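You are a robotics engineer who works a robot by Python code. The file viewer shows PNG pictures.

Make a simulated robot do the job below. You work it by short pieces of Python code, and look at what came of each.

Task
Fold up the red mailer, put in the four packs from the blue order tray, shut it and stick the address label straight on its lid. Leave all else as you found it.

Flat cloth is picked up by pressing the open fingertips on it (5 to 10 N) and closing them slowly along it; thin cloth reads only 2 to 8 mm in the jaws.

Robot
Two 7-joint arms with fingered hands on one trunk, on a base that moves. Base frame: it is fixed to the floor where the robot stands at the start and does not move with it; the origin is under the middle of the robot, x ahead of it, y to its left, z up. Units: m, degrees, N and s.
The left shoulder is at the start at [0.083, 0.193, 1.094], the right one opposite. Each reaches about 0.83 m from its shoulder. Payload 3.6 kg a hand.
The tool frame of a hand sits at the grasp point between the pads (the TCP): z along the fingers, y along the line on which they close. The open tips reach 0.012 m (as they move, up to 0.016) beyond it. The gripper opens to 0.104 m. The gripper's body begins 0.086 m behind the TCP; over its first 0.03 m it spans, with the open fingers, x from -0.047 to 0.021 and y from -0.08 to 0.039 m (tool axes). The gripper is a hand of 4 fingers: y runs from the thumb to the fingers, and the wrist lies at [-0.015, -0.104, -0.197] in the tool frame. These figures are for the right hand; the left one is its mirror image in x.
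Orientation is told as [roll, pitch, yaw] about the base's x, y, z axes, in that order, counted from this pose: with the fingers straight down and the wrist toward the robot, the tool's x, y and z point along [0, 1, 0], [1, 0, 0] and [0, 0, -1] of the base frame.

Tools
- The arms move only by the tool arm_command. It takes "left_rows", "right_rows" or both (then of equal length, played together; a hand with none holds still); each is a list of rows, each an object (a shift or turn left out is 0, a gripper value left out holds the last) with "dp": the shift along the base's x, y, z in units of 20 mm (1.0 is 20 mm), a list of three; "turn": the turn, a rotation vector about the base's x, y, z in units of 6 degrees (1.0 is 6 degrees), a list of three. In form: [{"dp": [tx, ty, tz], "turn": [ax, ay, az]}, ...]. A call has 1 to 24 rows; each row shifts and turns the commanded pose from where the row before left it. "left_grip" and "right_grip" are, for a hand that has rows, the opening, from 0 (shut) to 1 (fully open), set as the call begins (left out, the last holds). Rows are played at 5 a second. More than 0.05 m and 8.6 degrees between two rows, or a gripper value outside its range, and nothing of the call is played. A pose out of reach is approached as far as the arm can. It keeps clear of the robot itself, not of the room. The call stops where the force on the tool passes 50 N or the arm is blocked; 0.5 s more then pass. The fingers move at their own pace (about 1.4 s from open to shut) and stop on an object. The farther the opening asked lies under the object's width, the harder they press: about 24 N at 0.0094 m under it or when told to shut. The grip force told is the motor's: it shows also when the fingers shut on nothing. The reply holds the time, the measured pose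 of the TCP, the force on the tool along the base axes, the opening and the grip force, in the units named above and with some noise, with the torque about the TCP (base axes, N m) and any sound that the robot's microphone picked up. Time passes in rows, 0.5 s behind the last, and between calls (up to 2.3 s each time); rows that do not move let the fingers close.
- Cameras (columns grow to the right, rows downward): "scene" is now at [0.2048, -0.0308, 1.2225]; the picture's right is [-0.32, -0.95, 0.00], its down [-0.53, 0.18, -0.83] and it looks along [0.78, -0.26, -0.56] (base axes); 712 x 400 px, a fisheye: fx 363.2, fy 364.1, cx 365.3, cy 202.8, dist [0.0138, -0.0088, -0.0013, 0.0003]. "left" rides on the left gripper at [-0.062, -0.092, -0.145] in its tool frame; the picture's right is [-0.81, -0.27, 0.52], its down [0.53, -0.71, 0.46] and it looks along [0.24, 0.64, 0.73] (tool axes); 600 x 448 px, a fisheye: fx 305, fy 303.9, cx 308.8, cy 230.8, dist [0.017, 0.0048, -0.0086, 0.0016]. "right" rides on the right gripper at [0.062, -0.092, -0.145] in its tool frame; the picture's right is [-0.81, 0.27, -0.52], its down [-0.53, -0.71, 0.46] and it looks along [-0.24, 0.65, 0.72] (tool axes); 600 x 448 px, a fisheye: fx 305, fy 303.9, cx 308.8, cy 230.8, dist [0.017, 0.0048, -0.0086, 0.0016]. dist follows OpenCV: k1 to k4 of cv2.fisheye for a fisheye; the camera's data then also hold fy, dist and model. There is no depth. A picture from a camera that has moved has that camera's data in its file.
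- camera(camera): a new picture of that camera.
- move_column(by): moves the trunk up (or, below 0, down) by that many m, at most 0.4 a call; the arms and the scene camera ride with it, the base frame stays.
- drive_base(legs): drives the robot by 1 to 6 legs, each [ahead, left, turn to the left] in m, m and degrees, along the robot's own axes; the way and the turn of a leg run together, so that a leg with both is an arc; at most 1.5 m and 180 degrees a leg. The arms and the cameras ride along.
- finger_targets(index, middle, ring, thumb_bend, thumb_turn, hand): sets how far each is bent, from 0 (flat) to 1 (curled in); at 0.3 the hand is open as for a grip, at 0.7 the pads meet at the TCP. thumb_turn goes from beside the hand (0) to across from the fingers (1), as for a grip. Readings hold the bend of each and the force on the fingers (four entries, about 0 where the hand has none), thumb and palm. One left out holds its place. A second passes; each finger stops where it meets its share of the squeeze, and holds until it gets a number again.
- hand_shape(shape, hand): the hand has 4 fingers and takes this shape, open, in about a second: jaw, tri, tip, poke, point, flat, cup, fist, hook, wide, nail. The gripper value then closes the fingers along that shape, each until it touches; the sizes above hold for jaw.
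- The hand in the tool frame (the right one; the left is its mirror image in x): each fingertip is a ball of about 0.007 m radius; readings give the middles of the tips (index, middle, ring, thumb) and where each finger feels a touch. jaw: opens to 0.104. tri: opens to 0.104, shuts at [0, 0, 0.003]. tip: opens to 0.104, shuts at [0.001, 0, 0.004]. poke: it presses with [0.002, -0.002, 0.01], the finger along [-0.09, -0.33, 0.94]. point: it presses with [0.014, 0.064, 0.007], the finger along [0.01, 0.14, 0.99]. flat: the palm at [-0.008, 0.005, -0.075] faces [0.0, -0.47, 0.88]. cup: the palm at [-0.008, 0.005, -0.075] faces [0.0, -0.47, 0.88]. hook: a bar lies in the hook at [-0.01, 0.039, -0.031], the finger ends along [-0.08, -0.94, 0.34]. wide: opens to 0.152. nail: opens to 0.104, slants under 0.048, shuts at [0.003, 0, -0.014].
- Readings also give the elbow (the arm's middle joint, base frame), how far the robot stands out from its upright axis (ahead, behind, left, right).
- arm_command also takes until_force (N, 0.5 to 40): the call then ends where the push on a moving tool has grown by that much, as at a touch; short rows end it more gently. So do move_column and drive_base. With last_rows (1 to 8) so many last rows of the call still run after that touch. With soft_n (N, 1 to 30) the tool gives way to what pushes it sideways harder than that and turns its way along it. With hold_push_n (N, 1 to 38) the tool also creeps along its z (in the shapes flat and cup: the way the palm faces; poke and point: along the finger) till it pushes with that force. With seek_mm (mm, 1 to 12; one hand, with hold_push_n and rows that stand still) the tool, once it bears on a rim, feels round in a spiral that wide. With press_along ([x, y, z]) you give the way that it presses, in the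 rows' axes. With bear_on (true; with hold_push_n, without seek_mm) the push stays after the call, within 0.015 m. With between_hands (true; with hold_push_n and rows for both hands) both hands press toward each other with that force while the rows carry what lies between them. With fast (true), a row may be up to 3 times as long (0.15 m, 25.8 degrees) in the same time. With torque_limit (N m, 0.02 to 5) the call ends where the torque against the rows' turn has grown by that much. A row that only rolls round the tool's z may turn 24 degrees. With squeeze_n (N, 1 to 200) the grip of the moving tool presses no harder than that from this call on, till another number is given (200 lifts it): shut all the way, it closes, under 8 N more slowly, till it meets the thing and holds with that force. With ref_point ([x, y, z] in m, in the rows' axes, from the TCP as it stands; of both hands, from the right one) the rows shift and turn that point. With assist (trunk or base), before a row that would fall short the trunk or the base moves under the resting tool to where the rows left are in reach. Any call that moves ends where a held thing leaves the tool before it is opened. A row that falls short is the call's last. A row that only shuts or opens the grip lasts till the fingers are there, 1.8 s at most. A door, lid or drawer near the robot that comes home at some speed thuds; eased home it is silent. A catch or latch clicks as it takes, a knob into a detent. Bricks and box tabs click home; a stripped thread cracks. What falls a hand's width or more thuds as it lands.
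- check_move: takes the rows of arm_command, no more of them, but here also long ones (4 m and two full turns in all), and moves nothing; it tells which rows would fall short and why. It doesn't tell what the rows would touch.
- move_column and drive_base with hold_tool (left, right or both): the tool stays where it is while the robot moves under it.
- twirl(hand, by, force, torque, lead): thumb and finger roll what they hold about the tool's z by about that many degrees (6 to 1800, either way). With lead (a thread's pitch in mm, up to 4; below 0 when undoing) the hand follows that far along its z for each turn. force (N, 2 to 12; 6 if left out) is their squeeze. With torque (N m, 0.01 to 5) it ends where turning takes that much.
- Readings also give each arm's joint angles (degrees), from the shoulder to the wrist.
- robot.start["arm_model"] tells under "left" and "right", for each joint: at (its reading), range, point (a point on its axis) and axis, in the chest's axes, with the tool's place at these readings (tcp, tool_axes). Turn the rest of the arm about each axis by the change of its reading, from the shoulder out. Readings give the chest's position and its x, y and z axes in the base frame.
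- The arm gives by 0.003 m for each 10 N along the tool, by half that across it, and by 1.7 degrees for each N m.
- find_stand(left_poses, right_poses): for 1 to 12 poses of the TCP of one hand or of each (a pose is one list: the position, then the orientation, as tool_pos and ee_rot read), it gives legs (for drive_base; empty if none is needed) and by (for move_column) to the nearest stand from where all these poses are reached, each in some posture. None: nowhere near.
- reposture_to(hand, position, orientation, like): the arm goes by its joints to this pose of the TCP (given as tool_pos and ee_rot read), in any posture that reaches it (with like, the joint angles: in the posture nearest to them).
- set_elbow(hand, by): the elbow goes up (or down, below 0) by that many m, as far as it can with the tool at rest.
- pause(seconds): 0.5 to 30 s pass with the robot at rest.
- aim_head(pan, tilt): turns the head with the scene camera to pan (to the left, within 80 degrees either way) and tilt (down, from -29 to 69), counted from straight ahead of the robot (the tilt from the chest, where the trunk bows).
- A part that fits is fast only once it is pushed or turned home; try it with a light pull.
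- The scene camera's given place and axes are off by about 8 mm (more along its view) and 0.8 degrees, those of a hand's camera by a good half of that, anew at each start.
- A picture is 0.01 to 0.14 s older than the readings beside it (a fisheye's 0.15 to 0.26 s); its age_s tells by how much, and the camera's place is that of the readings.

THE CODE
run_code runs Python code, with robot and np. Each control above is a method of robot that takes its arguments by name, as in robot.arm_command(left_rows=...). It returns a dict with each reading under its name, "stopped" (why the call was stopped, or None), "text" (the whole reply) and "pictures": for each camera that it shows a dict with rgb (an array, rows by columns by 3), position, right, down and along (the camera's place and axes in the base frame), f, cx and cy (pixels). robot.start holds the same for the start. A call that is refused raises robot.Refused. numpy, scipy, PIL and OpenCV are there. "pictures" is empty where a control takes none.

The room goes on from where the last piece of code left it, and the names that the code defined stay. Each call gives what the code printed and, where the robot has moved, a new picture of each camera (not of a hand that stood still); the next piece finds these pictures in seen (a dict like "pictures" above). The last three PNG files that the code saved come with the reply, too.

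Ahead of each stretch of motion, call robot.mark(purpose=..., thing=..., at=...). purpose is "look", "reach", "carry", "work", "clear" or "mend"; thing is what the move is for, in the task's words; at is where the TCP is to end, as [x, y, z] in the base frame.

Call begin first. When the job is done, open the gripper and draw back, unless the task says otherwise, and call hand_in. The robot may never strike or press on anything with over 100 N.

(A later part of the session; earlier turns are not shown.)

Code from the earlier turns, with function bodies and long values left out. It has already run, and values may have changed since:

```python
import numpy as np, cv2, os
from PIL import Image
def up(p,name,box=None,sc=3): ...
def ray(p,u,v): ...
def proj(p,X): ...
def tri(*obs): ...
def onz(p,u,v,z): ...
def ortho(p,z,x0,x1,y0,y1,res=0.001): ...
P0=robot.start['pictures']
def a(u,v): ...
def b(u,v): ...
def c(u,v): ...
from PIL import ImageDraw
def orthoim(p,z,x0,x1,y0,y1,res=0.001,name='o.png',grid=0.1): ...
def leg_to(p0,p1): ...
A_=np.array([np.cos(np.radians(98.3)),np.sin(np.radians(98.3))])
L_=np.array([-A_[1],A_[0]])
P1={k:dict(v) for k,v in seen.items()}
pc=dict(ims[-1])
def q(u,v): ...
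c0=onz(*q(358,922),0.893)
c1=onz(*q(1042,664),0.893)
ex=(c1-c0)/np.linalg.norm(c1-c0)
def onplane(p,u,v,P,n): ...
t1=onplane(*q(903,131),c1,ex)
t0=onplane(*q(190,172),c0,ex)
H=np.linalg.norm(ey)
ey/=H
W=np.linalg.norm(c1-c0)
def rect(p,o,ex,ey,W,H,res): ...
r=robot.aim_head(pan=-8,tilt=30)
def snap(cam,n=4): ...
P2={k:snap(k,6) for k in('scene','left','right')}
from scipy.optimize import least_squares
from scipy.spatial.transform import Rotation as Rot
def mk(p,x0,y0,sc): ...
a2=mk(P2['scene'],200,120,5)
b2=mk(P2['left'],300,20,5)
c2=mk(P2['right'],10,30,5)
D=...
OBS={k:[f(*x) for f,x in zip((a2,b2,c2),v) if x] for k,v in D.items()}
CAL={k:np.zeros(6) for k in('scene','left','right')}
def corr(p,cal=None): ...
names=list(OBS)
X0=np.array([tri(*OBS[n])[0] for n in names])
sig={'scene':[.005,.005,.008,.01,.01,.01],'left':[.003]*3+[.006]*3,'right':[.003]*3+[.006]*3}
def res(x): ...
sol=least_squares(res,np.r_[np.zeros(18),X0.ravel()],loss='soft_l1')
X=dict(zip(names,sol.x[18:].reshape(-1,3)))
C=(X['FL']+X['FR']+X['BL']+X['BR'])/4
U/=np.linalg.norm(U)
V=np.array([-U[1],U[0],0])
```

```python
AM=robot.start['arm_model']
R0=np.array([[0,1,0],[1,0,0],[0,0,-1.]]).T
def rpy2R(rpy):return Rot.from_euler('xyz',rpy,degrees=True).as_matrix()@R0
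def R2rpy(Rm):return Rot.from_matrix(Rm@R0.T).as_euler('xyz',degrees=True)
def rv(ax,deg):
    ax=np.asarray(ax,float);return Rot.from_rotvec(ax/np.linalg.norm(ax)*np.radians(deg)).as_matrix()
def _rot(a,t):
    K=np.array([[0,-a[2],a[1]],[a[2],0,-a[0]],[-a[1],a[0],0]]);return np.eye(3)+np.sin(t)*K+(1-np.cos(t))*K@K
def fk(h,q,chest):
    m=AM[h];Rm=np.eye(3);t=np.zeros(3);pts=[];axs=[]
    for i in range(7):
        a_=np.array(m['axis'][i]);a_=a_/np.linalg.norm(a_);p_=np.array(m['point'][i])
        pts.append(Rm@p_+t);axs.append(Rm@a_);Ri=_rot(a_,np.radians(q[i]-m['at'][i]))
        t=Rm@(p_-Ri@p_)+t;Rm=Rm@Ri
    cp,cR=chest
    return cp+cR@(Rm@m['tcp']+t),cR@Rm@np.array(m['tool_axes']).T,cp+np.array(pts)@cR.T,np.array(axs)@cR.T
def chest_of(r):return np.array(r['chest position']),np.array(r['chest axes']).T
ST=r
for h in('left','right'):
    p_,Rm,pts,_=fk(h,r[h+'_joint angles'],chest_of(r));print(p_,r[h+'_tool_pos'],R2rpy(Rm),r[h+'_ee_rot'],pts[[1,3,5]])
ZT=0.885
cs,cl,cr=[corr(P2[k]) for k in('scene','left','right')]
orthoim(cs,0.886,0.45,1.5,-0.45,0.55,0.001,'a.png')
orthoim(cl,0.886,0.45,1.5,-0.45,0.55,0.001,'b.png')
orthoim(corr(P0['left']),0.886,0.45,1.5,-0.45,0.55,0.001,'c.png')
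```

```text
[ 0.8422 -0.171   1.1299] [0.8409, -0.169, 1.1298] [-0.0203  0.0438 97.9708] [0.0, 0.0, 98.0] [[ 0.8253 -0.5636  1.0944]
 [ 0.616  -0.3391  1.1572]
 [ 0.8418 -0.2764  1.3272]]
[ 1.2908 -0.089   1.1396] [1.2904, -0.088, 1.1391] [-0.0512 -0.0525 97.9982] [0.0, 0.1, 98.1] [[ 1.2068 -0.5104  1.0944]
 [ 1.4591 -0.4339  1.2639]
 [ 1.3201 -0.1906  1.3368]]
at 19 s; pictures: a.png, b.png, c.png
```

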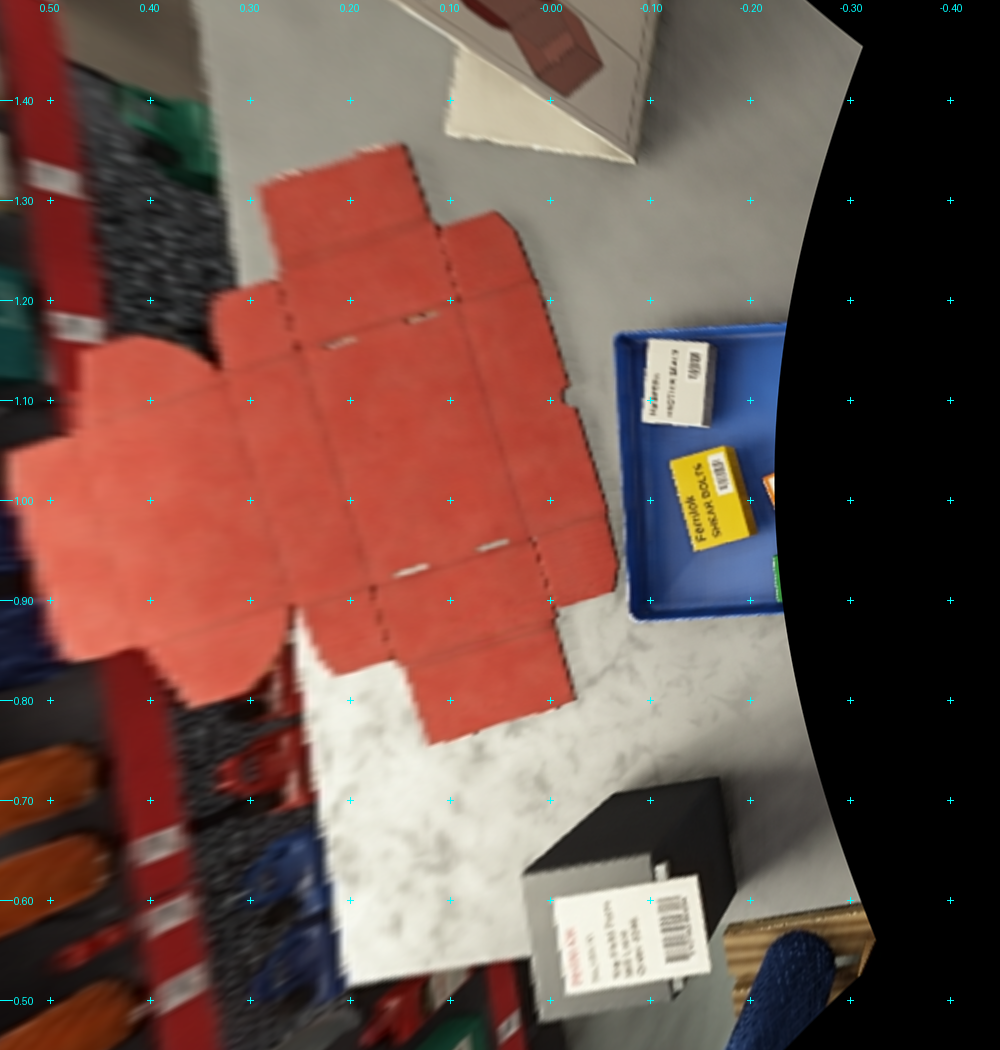

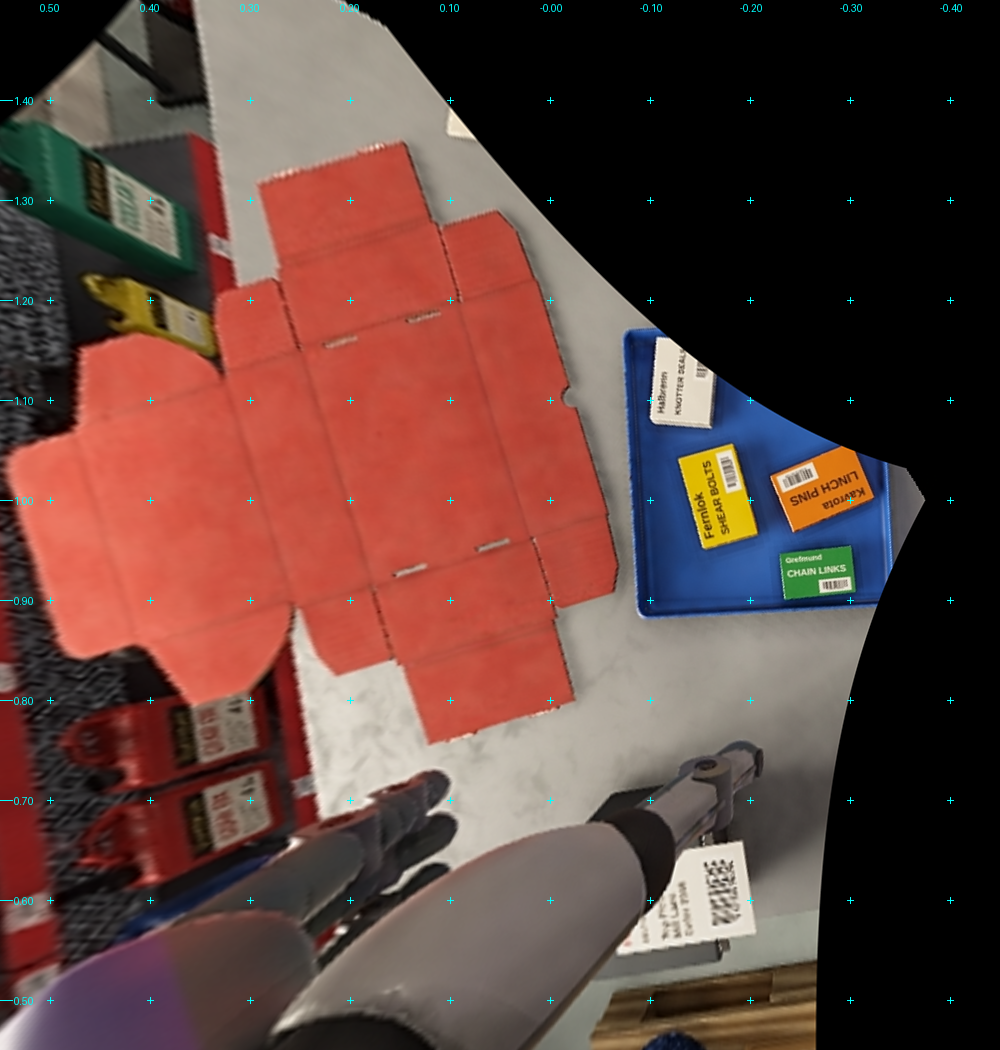

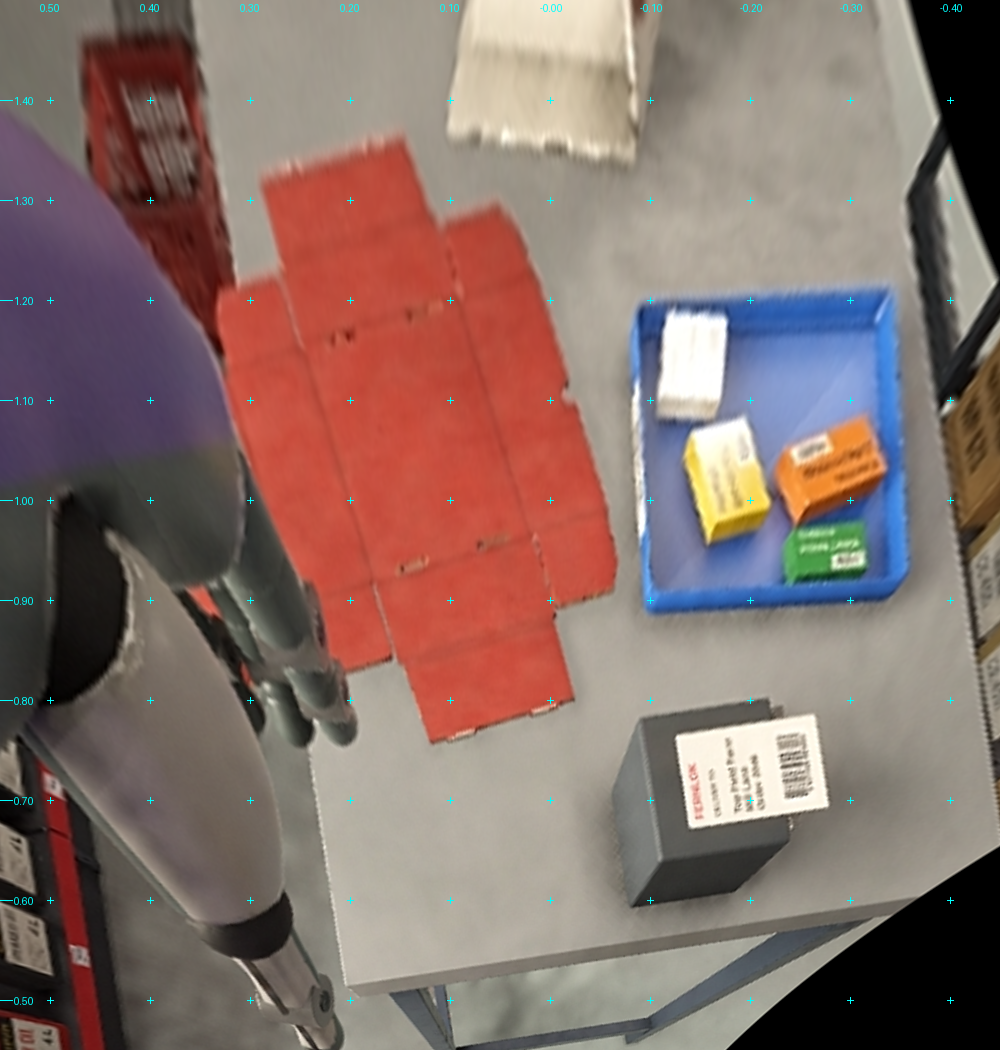

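```python
def crop(p,box,sc):
    im=Image.fromarray(p['rgb']).crop(box);return im.resize((im.width*sc,im.height*sc),Image.BICUBIC)
def montage(ims,name):
    W=sum(i.width for i in ims);H=max(i.height for i in ims);m=Image.new('RGB',(W,H));x=0
    for i in ims:m.paste(i,(x,0));x+=i.width
    m.save(name)
montage([crop(P2['left'],(280,320,370,410),8),crop(P0['left'],(280,320,370,410),8)],'a.png')
montage([crop(P0['scene'],(10,80,130,210),6),crop(P0['scene'],(490,0,610,130),6)],'b.png')
montage([crop(P0['left'],(210,150,320,250),7),crop(P0['right'],(240,310,340,410),7)],'c.png')
```

```text
at 19 s; pictures: a.png, b.png, c.png
```

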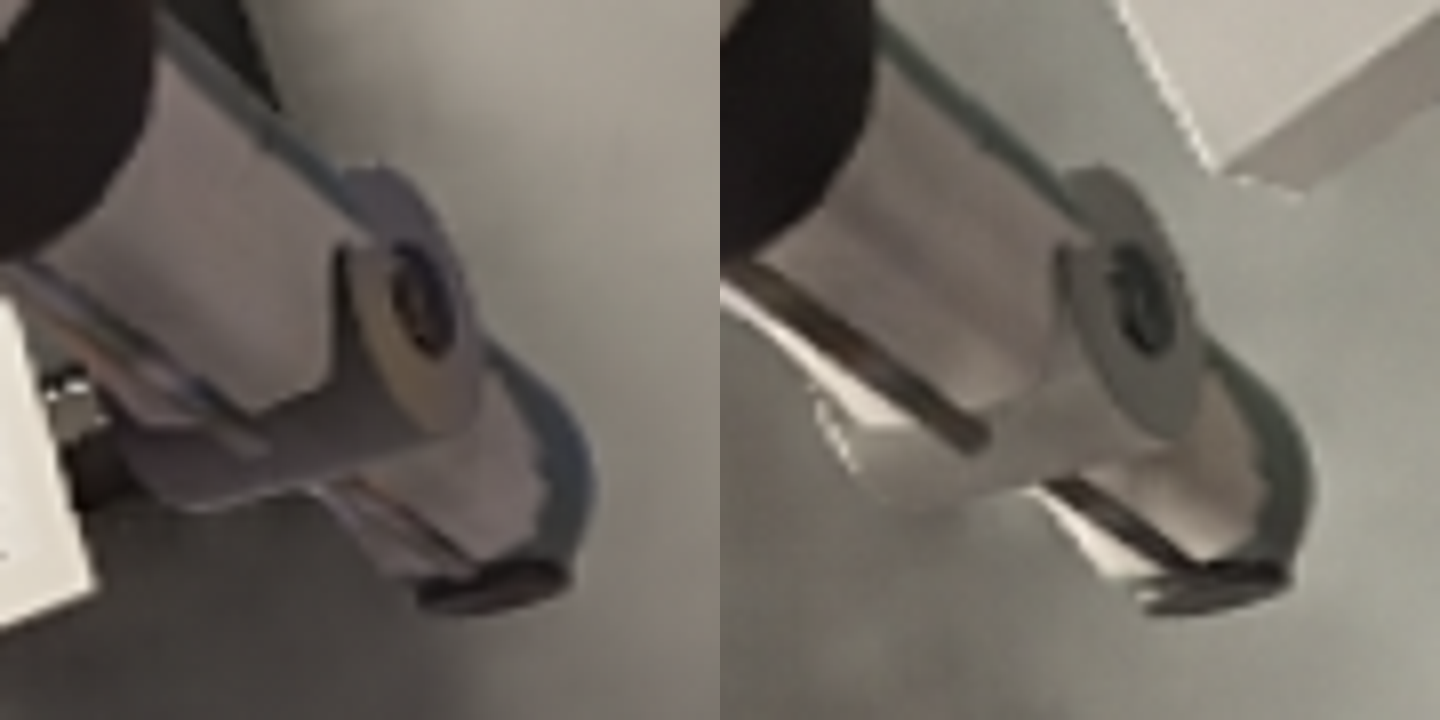

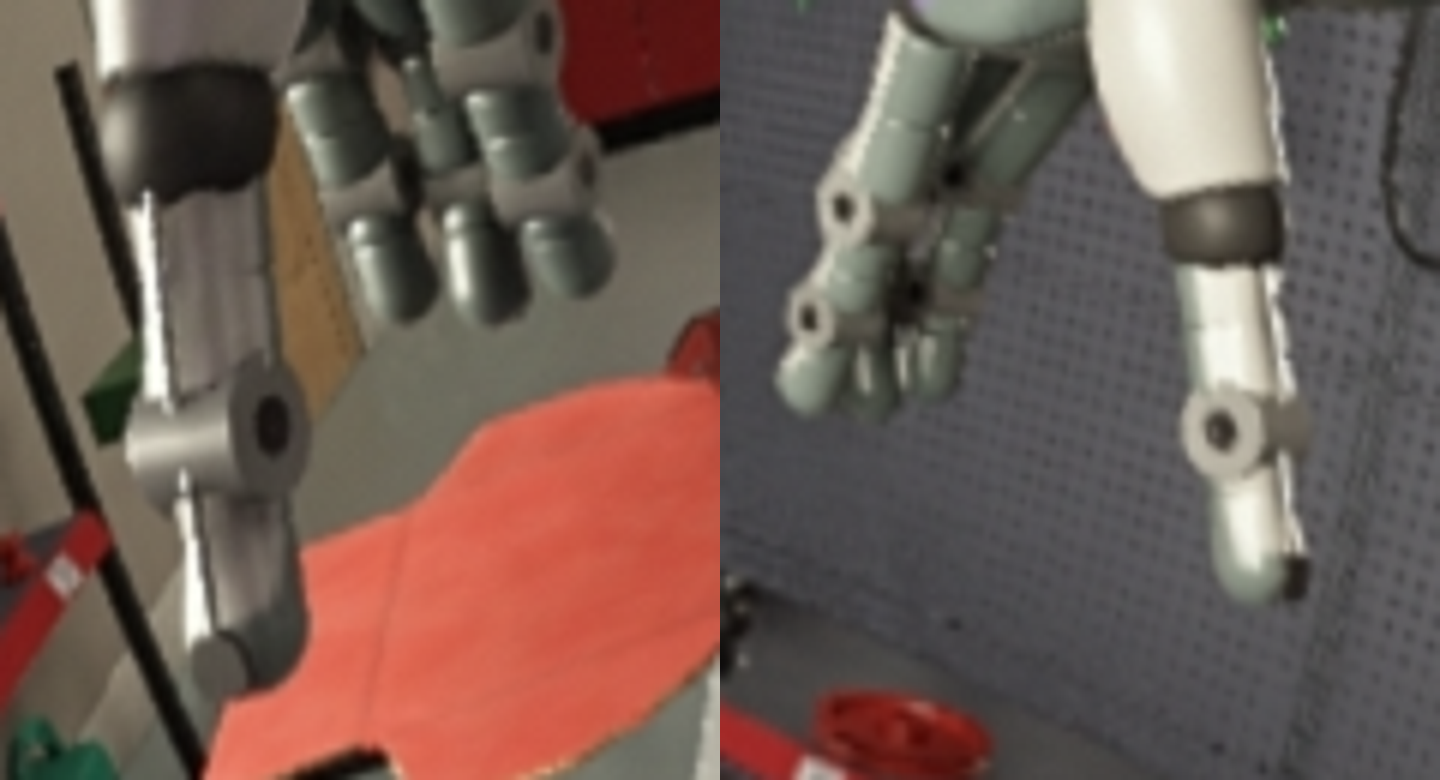

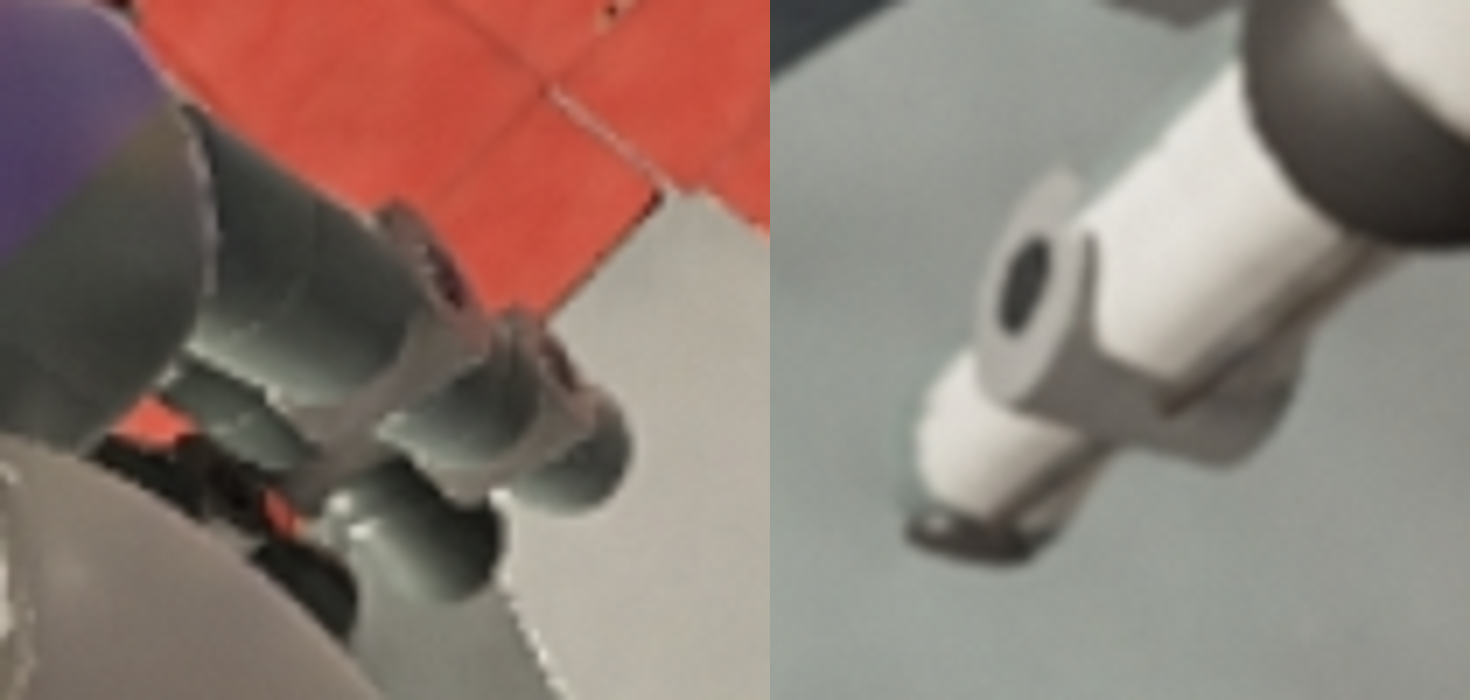

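```python
def pose(r,h):return np.array(r[h+'_tool_pos']),rpy2R(r[h+'_ee_rot'])
def row(p0,R0_,p1,R1):
    return {'dp':[float(x) for x in (np.array(p1)-p0)/0.02],'turn':[float(x) for x in np.degrees(Rot.from_matrix(R1@R0_.T).as_rotvec())/6]}
p0,Rr=pose(ST,'left');bx=np.array(ST['robot x, y, heading'])
for d in(0.70,0.76,0.78,0.80,0.82,0.85,0.88,0.92):
    t=np.r_[bx[:2]+d*A_+0.19*L_,0.89]
    print(d,robot.check_move(left_rows=[row(p0,Rr,t,Rr)])['text'])
```

```text
0.7 every row is in reach
left fingertips at the last pose, as now bent (base frame): [[0.737, 0.103, 0.887], [0.72, 0.101, 0.886], [0.703, 0.1, 0.89], [0.748, -0.014, 0.888]]
0.76 every row is in reach
left fingertips at the last pose, as now bent (base frame): [[0.729, 0.162, 0.887], [0.712, 0.161, 0.886], [0.695, 0.16, 0.89], [0.739, 0.046, 0.888]]
0.78 every row is in reach
left fingertips at the last pose, as now bent (base frame): [[0.726, 0.182, 0.887], [0.709, 0.181, 0.886], [0.692, 0.179, 0.89], [0.736, 0.065, 0.888]]
0.8 left hand would fall short: row 1 (row 1: the arm is stretched; short by 0.009 m and 0.0 degrees; the last pose is in reach with the trunk moved by -0.05 m; with assist the robot looks for a place from which the rows are in reach)
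left fingertips at the last pose, as now bent (base frame): [[0.723, 0.202, 0.887], [0.706, 0.2, 0.886], [0.689, 0.199, 0.89], [0.733, 0.085, 0.888]]
0.82 left hand would fall short: row 1 (row 1: the arm is stretched; short by 0.034 m and 0.0 degrees; no clear posture reaches the last pose from here; it does with the base 0.1 m ahead and 0.0 to the left; it does with the tool turned by [30.0, 4.0, 0.0] degrees about the base axes; with assist the robot looks for a place from which the rows are in reach)
left fingertips at the last pose, as now bent (base frame): [[0.72, 0.222, 0.887], [0.703, 0.22, 0.886], [0.686, 0.219, 0.89], [0.73, 0.105, 0.888]]
0.85 left hand would fall short: row 1 (row 1: the arm is stretched; short by 0.069 m and 0.0 degrees; no clear posture reaches the last pose from here; it does with the base 0.1 m ahead and 0.0 to the left; with assist the robot looks for a place from which the rows are in reach)
left fingertips at the last pose, as now bent (base frame): [[0.716, 0.251, 0.887], [0.699, 0.25, 0.886], [0.682, 0.249, 0.89], [0.726, 0.135, 0.888]]
0.88 left hand would fall short: row 1 (row 1: the arm is stretched; short by 0.104 m and 0.0 degrees; no clear posture reaches the last pose from here; it does with the base 0.2 m ahead and 0.0 to the left; with assist the robot looks for a place from which the rows are in reach)
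left fingertips at the last pose, as now bent (base frame): [[0.711, 0.281, 0.887], [0.694, 0.28, 0.886], [0.677, 0.278, 0.89], [0.722, 0.164, 0.888]]
0.92 left hand would fall short: row 1 (row 1: the arm is stretched; short by 0.149 m and 0.0 degrees; no clear posture reaches the last pose from here; it does with the base 0.2 m ahead and 0.0 to the left; with assist the robot looks for a place from which the rows are in reach)
left fingertips at the last pose, as now bent (base frame): [[0.706, 0.321, 0.887], [0.689, 0.319, 0.886], [0.672, 0.318, 0.89], [0.716, 0.204, 0.888]]
at 19 s; pictures: scene
```

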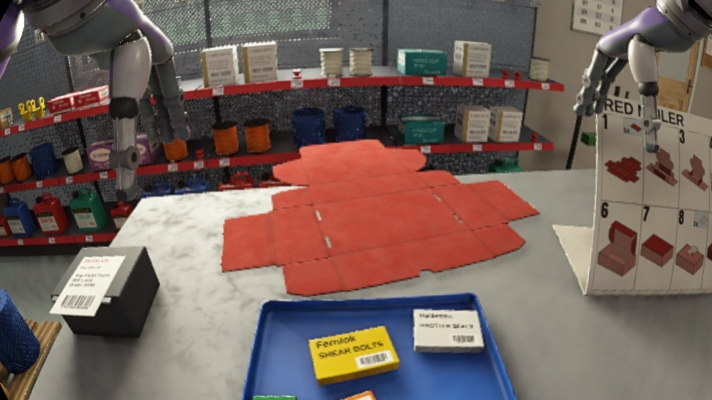

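```python
def brief(r,hs=('left','right')):
    global ST
    if 'left_tool_pos' in r: ST=r
    print('t',r.get('time_s'),'stopped',r.get('stopped'))
    for h in hs:
        print(h,r[h+'_tool_pos'],r[h+'_ee_rot'],'F',r[h+'_force'],'T',r[h+'_torque'],'w',r[h+'_gripper_width'],r[h+'_grasp_force'],r[h+'_shape'],'ff',r[h+'_finger forces'])
        print('   q',r[h+'_joint angles'],'elbow',r[h+'_elbow'])
    known=('time_s','left_','right_','trunk travel','robot x','stands out','chest ','head pan')
    for l in r['text'].split('\n'):
        if not l.startswith(known) or 'touch' in l: print('  >>',l)
bx=ST['robot x, y, heading']
robot.mark(purpose="reach",thing="red mailer",at=[1.25,0.01,1.139])
r=robot.drive_base(legs=[leg_to(bx,[0.985,-0.515,96.0])]);brief(r);print(r['robot x, y, heading'],r['chest position'])
```

```text
t 20.8 stopped None
left [0.8132, -0.0603, 1.1285] [-0.1, 0.1, 96.1] F [-0.2, 0.5, 0.2] T [0.02, 0.01, 0.0] w 0.1037 0.1 jaw ff [0.0, 0.1, 0.1, 0.1, 0.0, 0.0]
   q [133.2, 38.6, -53.6, 115.5, 78.1, -115.2, 67.6] elbow [0.5834, -0.2227, 1.1561]
right [1.2651, 0.0065, 1.1389] [0.0, 0.0, 96.0] F [1.1, -0.2, -0.8] T [-0.04, 0.01, 0.0] w 0.1038 0.1 jaw ff [0.0, 0.0, 0.0, 0.0, 0.1, 0.0]
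   q [27.9, 121.0, 28.2, 103.7, 109.0, -68.1, 28.3] elbow [1.4232, -0.3411, 1.2631]
[0.9854, -0.5159, 95.8] [0.977, -0.4493, 1.105]
at 21 s; pictures: scene, right, left
```

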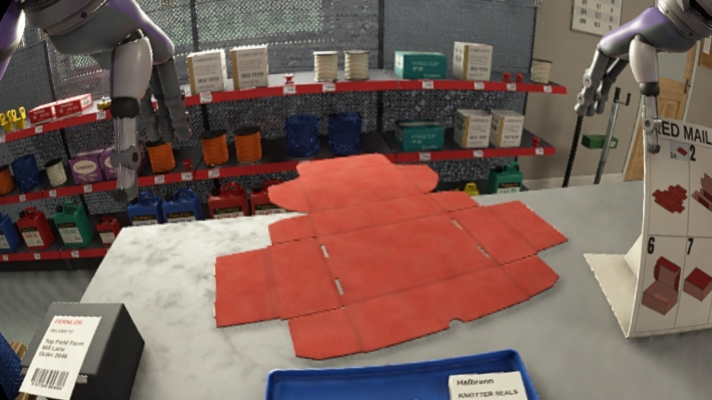

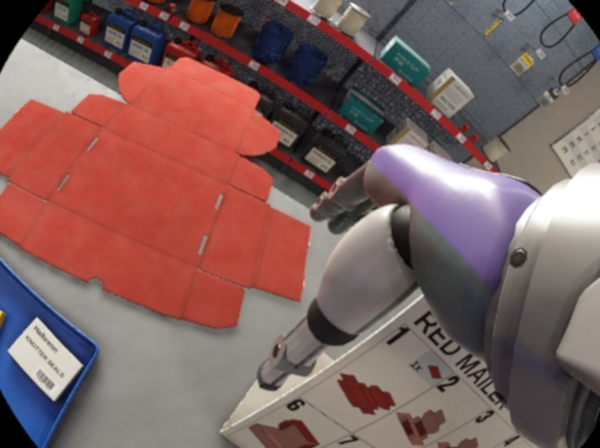

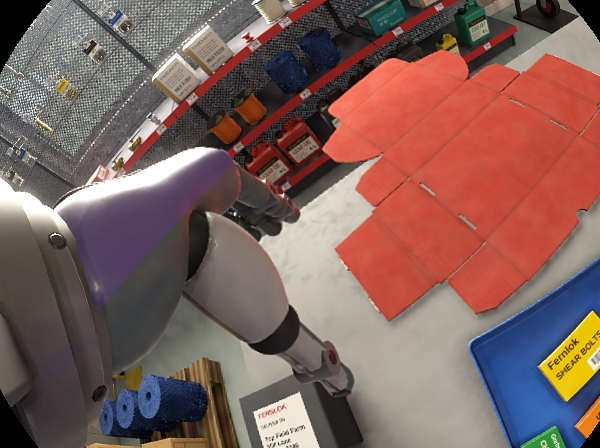

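```python
def snap(cam,n=3):
    ims=[robot.camera(camera=cam)['pictures'][cam] for i in range(n)]
    p=dict(ims[-1]);p['rgb']=np.mean([i['rgb'].astype(float) for i in ims],0).round().astype(np.uint8);p['cam']=cam;return p
P3={k:snap(k,4) for k in('scene','left','right')}
def planeim(p,o,ex,ey,x0,x1,y0,y1,res,grid=0.02,lab=True):
    Ug,Vg=np.meshgrid(np.arange(x0,x1,res),np.arange(y1,y0,-res))
    uv=proj(p,o+Ug[...,None]*ex+Vg[...,None]*ey).astype(np.float32)
    im=Image.fromarray(cv2.remap(p['rgb'],uv[...,0],uv[...,1],cv2.INTER_CUBIC));d=ImageDraw.Draw(im)
    if grid:
        for x in np.arange(np.ceil(x0/grid)*grid,x1,grid):
            cc=(x-x0)/res;d.text((cc-10,2),'%d'%round(x*1e3),fill=(0,255,255))
            for y in np.arange(np.ceil(y0/grid)*grid,y1,grid):
                rr=(y1-y)/res;d.ellipse([cc-1,rr-1,cc+1,rr+1],fill=(0,255,255))
        for y in np.arange(np.ceil(y0/grid)*grid,y1,grid):d.text((2,(y1-y)/res-5),'%d'%round(y*1e3),fill=(0,255,255))
    return im
planeim(corr(P3['left']),C,U,V,-0.31,0.31,-0.18,0.40,0.0004).save('a.png')
planeim(corr(P3['right']),C,U,V,-0.31,0.31,-0.18,0.40,0.0004).save('b.png')
planeim(corr(P3['scene']),C,U,V,-0.31,0.31,-0.18,0.40,0.0004).save('c.png')
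```

```text
at 21 s; pictures: a.png, b.png, c.png
```

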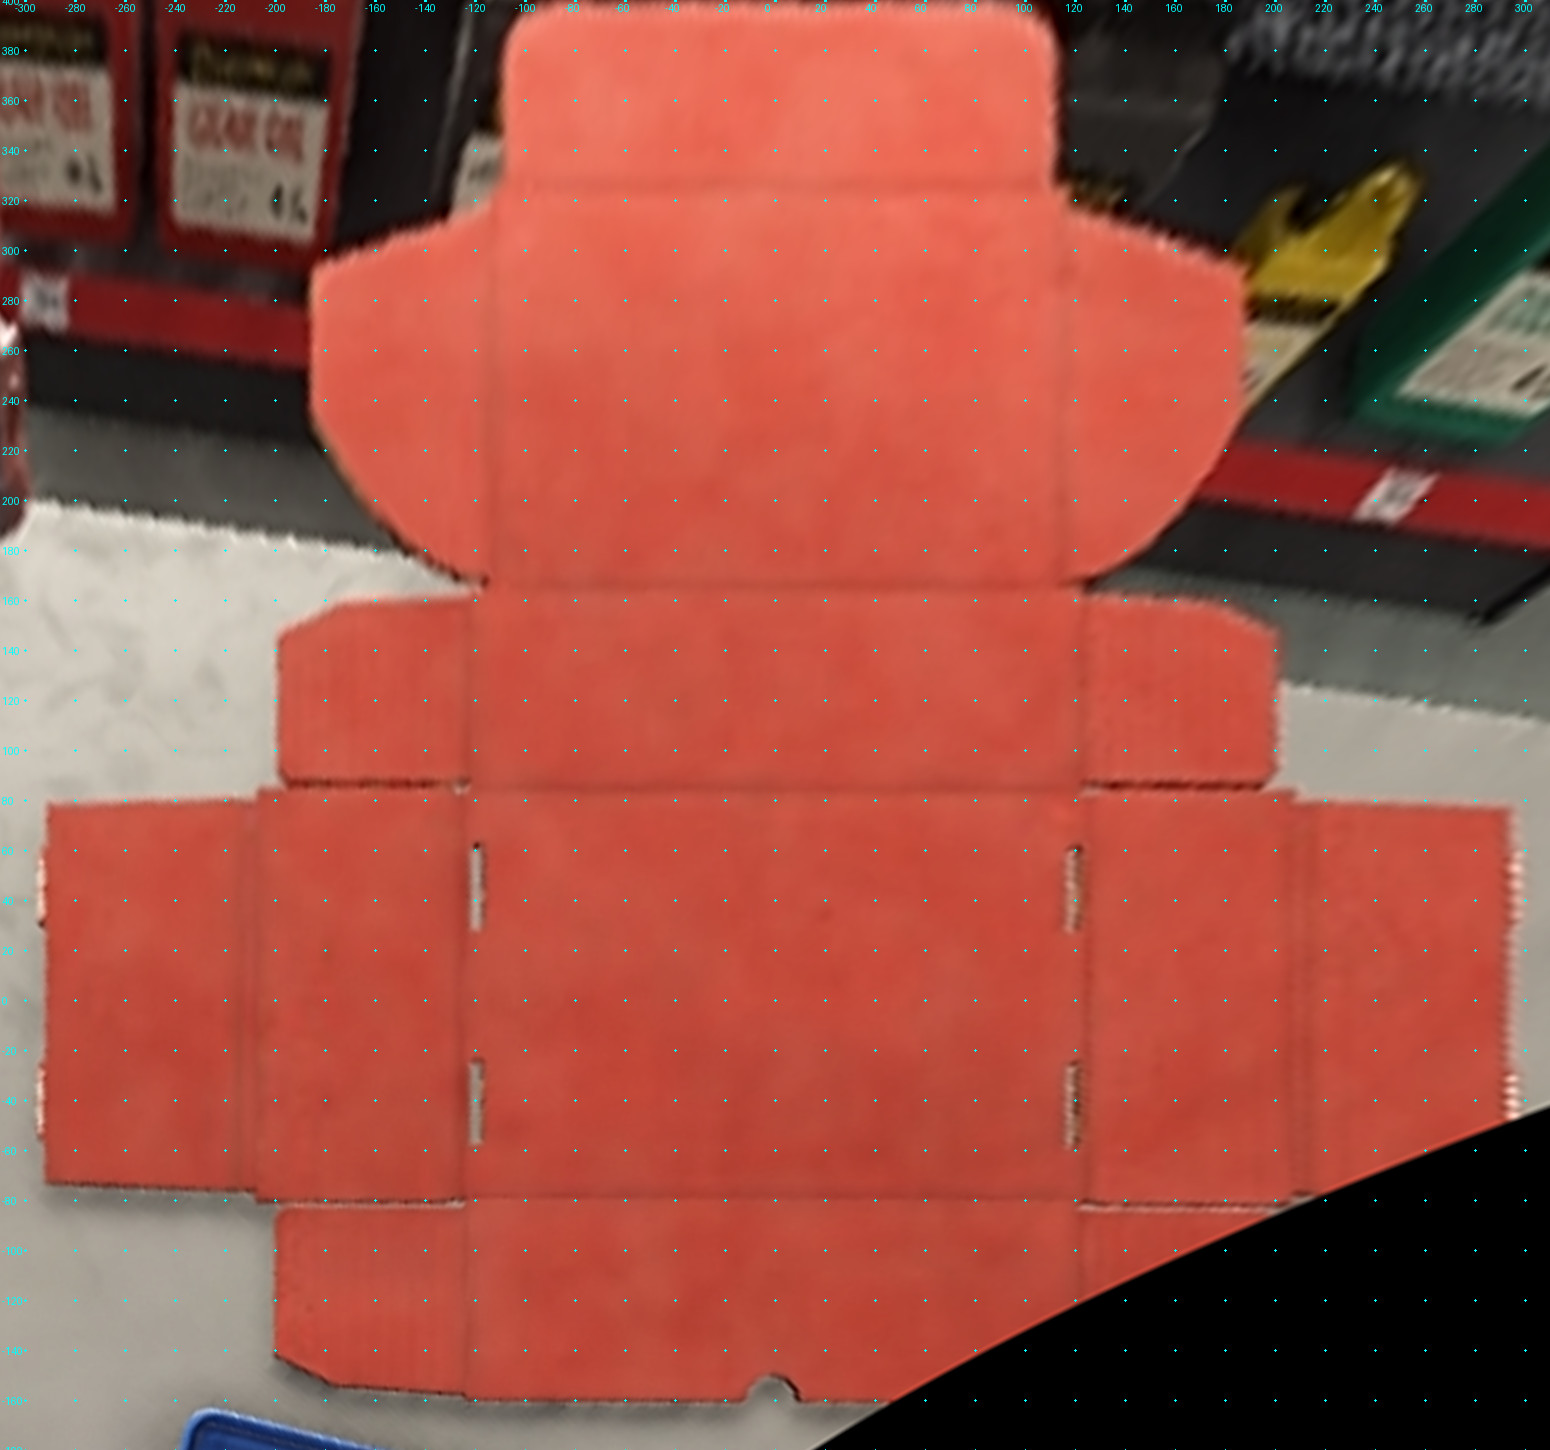

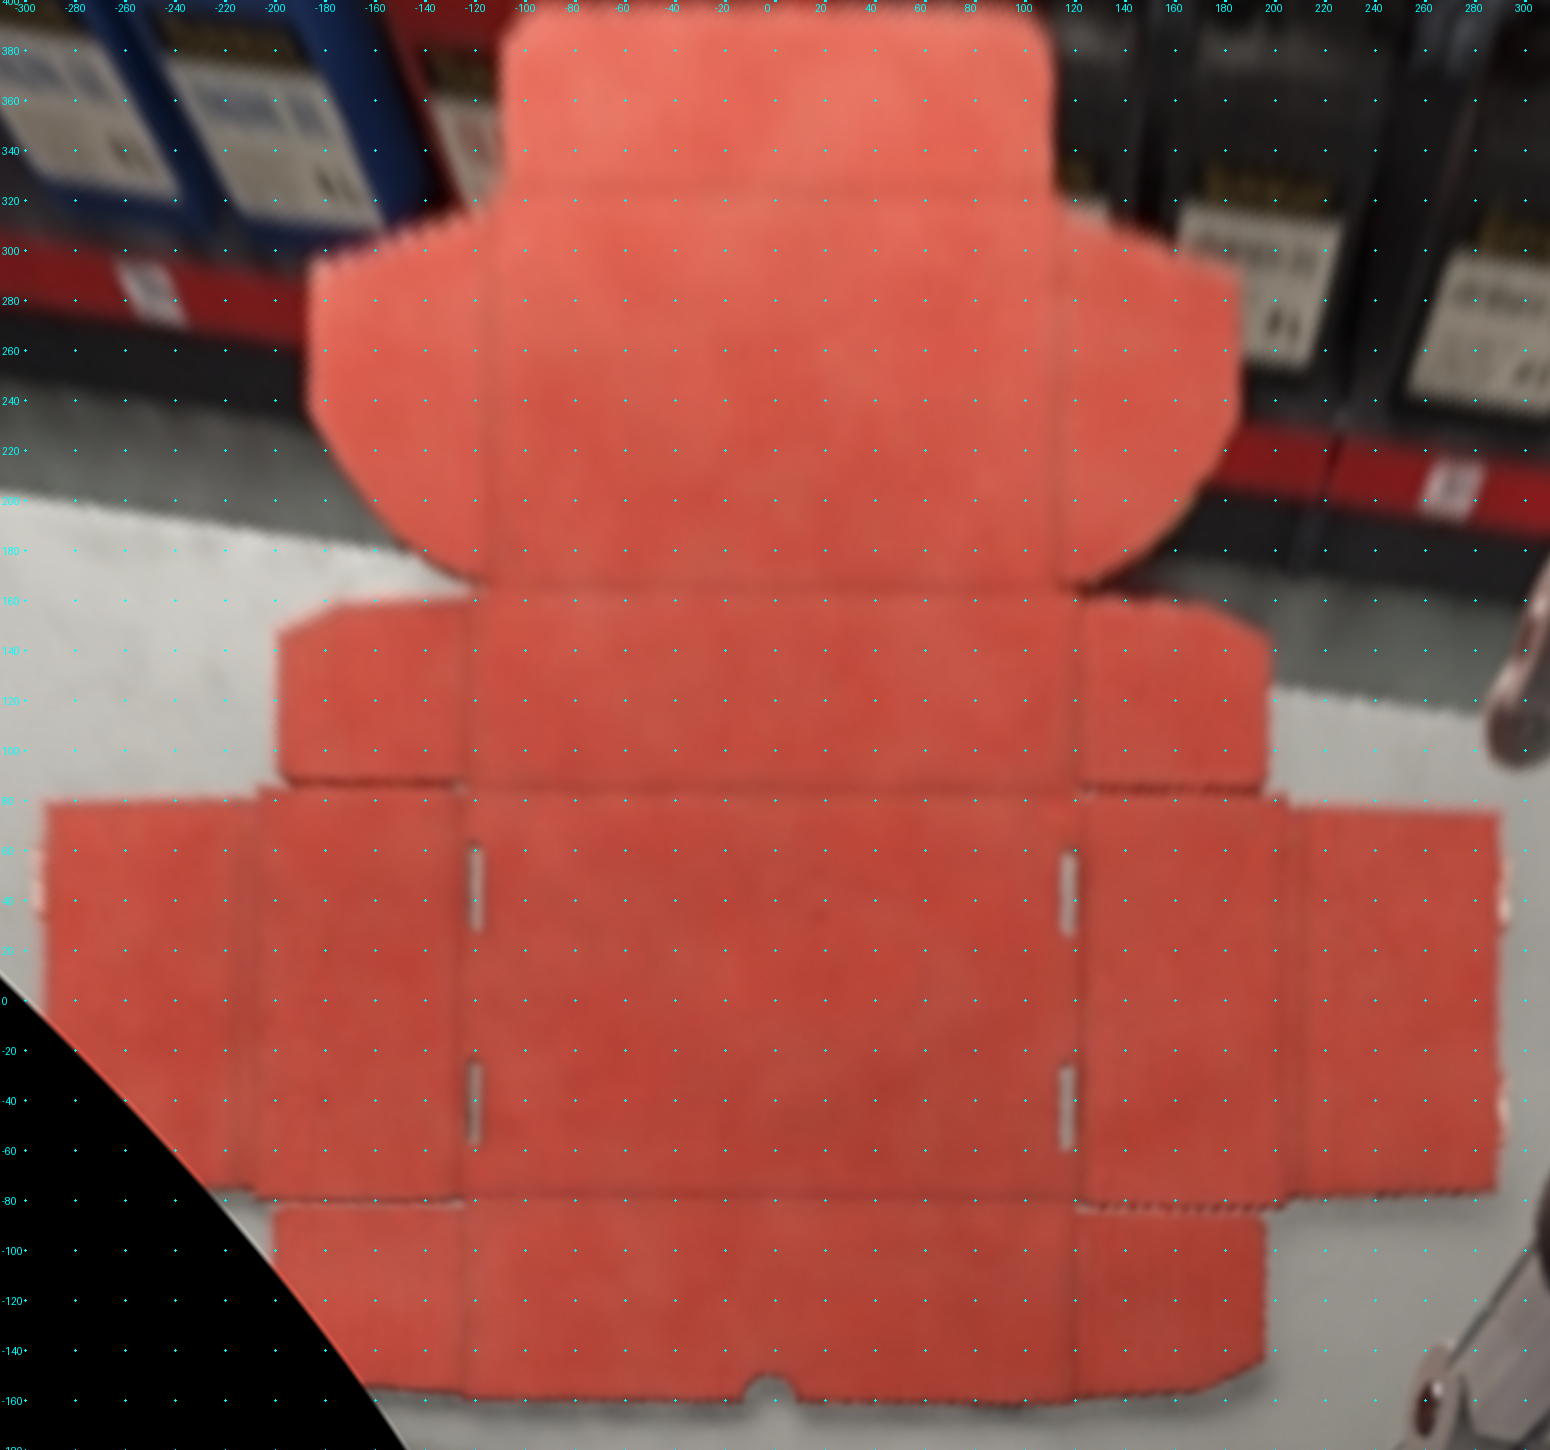

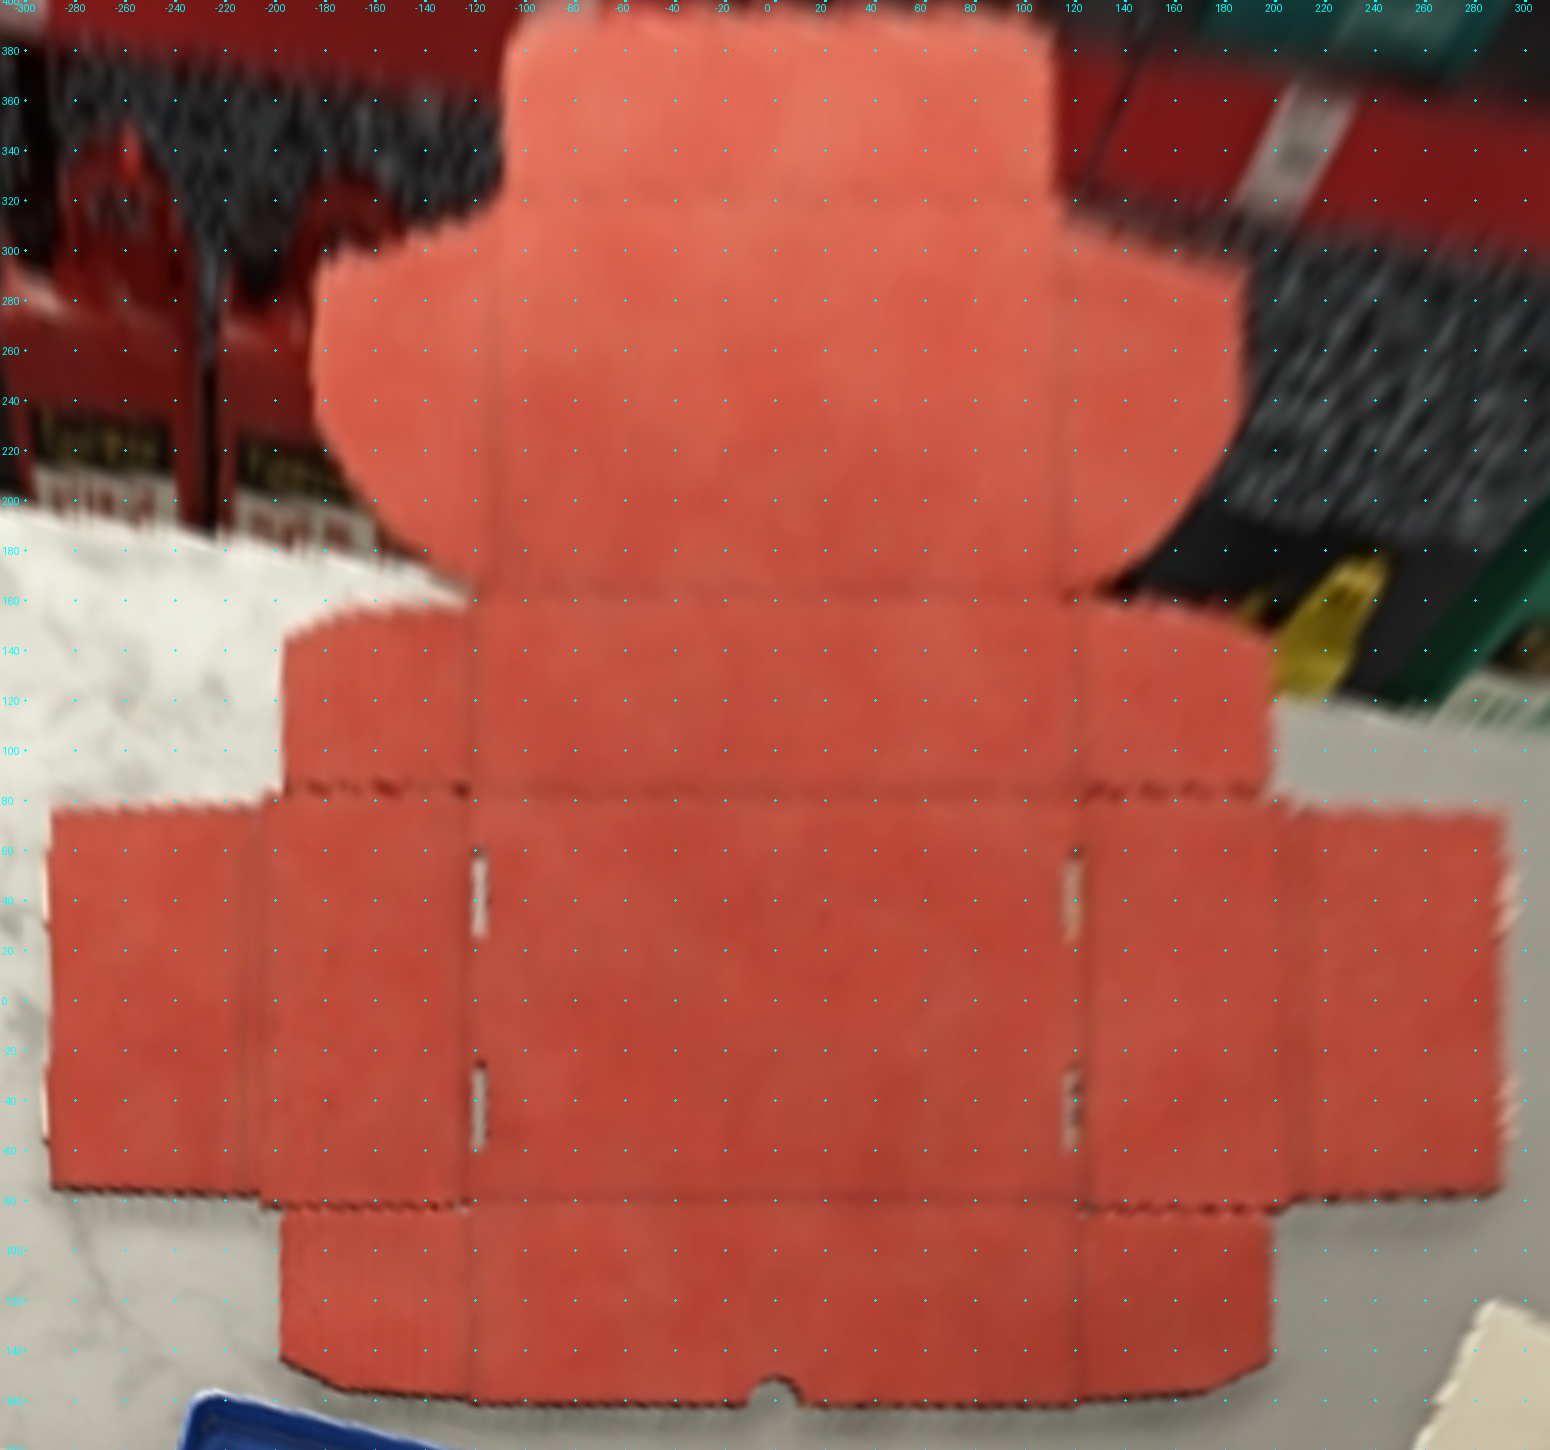

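```python
from scipy.spatial.transform import Slerp
Z=np.array([0,0,1.])
BOX={'C':C+0.002*V,'yaw':107.25}
def axes():
    y=np.radians(BOX['yaw']);return np.array([np.sin(y),-np.cos(y),0]),np.array([np.cos(y),np.sin(y),0])
def W(u,v,w):
    U,V=axes();return BOX['C']+(u*U+v*V+w*Z)/1000
def Wi(p):
    U,V=axes();d=np.asarray(p)-BOX['C'];return np.stack([d@U,d@V,d[...,2]],-1)*1000
def HR(yaw=0,tilt=0,roll=0):
    # yaw from the box's v axis; tilt>0: fingers swing forward, wrist sinks; roll about the forward axis (>0: fingers swing left)
    return rv(Z,BOX['yaw']+yaw)@rv([1,0,0],roll)@rv([0,1,0],-tilt)@R0
def slerp(Ra,Rb,t):return Rot.from_rotvec(Rot.from_matrix(Rb@Ra.T).as_rotvec()*t).as_matrix()@Ra
def ang(Ra,Rb):return np.degrees(Rot.from_matrix(Rb@Ra.T).magnitude())
def sample(way,step,astep,n=None,ease=True):
    L_=np.array([max(np.linalg.norm(b[0]-a[0])/step,ang(a[1],b[1])/astep,1e-6) for a,b in zip(way,way[1:])]);S_=np.r_[0,np.cumsum(L_)]
    if n is None:return max(1,int(np.ceil(S_[-1]+(1 if ease and S_[-1]>2 else 0)-1e-6)))
    w=np.ones(n)
    if ease and n>3:w[0]=w[-1]=0.5
    out=[]
    for s in np.cumsum(w)/w.sum()*S_[-1]:
        i=min(np.searchsorted(S_,s-1e-9)-1,len(L_)-1);i=max(i,0);t=(s-S_[i])/L_[i]
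        out.append((way[i][0]+(way[i+1][0]-way[i][0])*t,slerp(way[i][1],way[i+1][1],t)))
    return out
def plan(left=None,right=None,step=0.03,astep=7,n=None,ease=True):
    ways={h:[pose(ST,h)]+[(np.array(p,float),Rm) for p,Rm in w] for h,w in(('left',left),('right',right)) if w}
    n=n or max(sample(w,step,astep,None,ease) for w in ways.values())
    rows={}
    for h,w in ways.items():
        ps=[w[0]]+sample(w,step,astep,n,ease);rows[h+'_rows']=[row(*a,*b) for a,b in zip(ps,ps[1:])]
    return rows
def go(left=None,right=None,step=0.03,astep=7,n=None,ease=True,still=0,check=False,quiet=False,**kw):
    global ST
    rows=plan(left,right,step,astep,n,ease)
    for k in rows:rows[k]+=[{'dp':[0,0,0]}]*still
    N=len(next(iter(rows.values())))
    if check:
        print(N,robot.check_move(**{k:v[:24] for k,v in rows.items()})['text']);return
    for i in range(0,N,24):
        r=robot.arm_command(**{k:v[i:i+24] for k,v in rows.items()},**kw);ST=r
        if r['stopped']:break
    if not quiet:brief(r,[k[:-5] for k in rows])
    return r
def tips(h,r=None):
    r=r or ST;p,Rm=pose(r,h);return p+np.array(r[h+'_fingertips'])@Rm.T
tl=(W(-40,10,45),HR(-60));tr=(W(65,-150,85),HR(0,20))
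go(left=[tl],right=[tr],check=True)
robot.mark(purpose="reach",thing="red mailer",at=list(tr[0]))
r=robot.hand_shape(shape='nail',hand='right');ST=r;print(r['right_fingertips'],r['right_bend'])
r=go(left=[tl],right=[tr],left_grip=0.65,right_grip=0.25)
print(r['right_fingertips'],r['right_bend'],r['left_fingertips'])
```

```text
13 every row is in reach
left fingertips at the last pose, as now bent (base frame): [[1.06, 0.171, 0.93], [1.048, 0.183, 0.929], [1.036, 0.195, 0.933], [0.976, 0.089, 0.931]]
right fingertips at the last pose, as now bent (base frame): [[1.14, 0.062, 0.989], [1.156, 0.068, 0.989], [1.173, 0.072, 0.992], [1.179, -0.041, 0.95]]
[[0.0014, 0.0578, 0.003], [-0.0088, -0.0027, -0.043], [-0.0245, -0.0074, -0.0493], [0.0003, -0.0593, 0.0019]] [0.31, 0.9, 0.92, 0.3, 0.97]
t 24.9 stopped None
left [1.0148, 0.1319, 0.9327] [-0.1, 0.1, 47.2] F [0.2, -0.2, -1.5] T [0.02, -0.01, 0.0] w 0.0699 0.0 jaw ff [0.0, 0.0, 0.0, 0.0, 0.1, 0.0]
   q [119.1, 7.3, -74.5, 63.7, 75.6, -64.9, 6.6] elbow [0.7395, -0.1435, 1.0754]
right [1.1602, 0.0104, 0.972] [0.2, -20.1, 107.0] F [-0.2, -0.4, -0.9] T [0.01, -0.01, -0.01] w 0.0265 0.2 nail ff [0.0, 0.0, 0.0, 0.0, 0.0, 0.0]
   q [9.9, 108.4, 22.9, 136.8, 45.6, -42.8, 72.6] elbow [1.4532, -0.3141, 1.1808]
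  >> left joints allow a turn about the tool's z of: [40.0, -90.0]
  >> right joints allow a turn about the tool's z of: [110.0, -20.0]
[[0.0025, 0.021, -0.0136], [-0.0092, -0.0036, -0.047], [-0.0251, -0.0077, -0.0548], [0.0014, -0.0207, -0.0148]] [0.71, 0.93, 0.95, 0.5, 1.0] [[-0.0067, 0.0408, 0.0039], [0.0114, 0.041, 0.003], [0.027, 0.0415, -0.0001], [0.0004, -0.0422, 0.0026]]
at 25 s; pictures: scene, right, left
```

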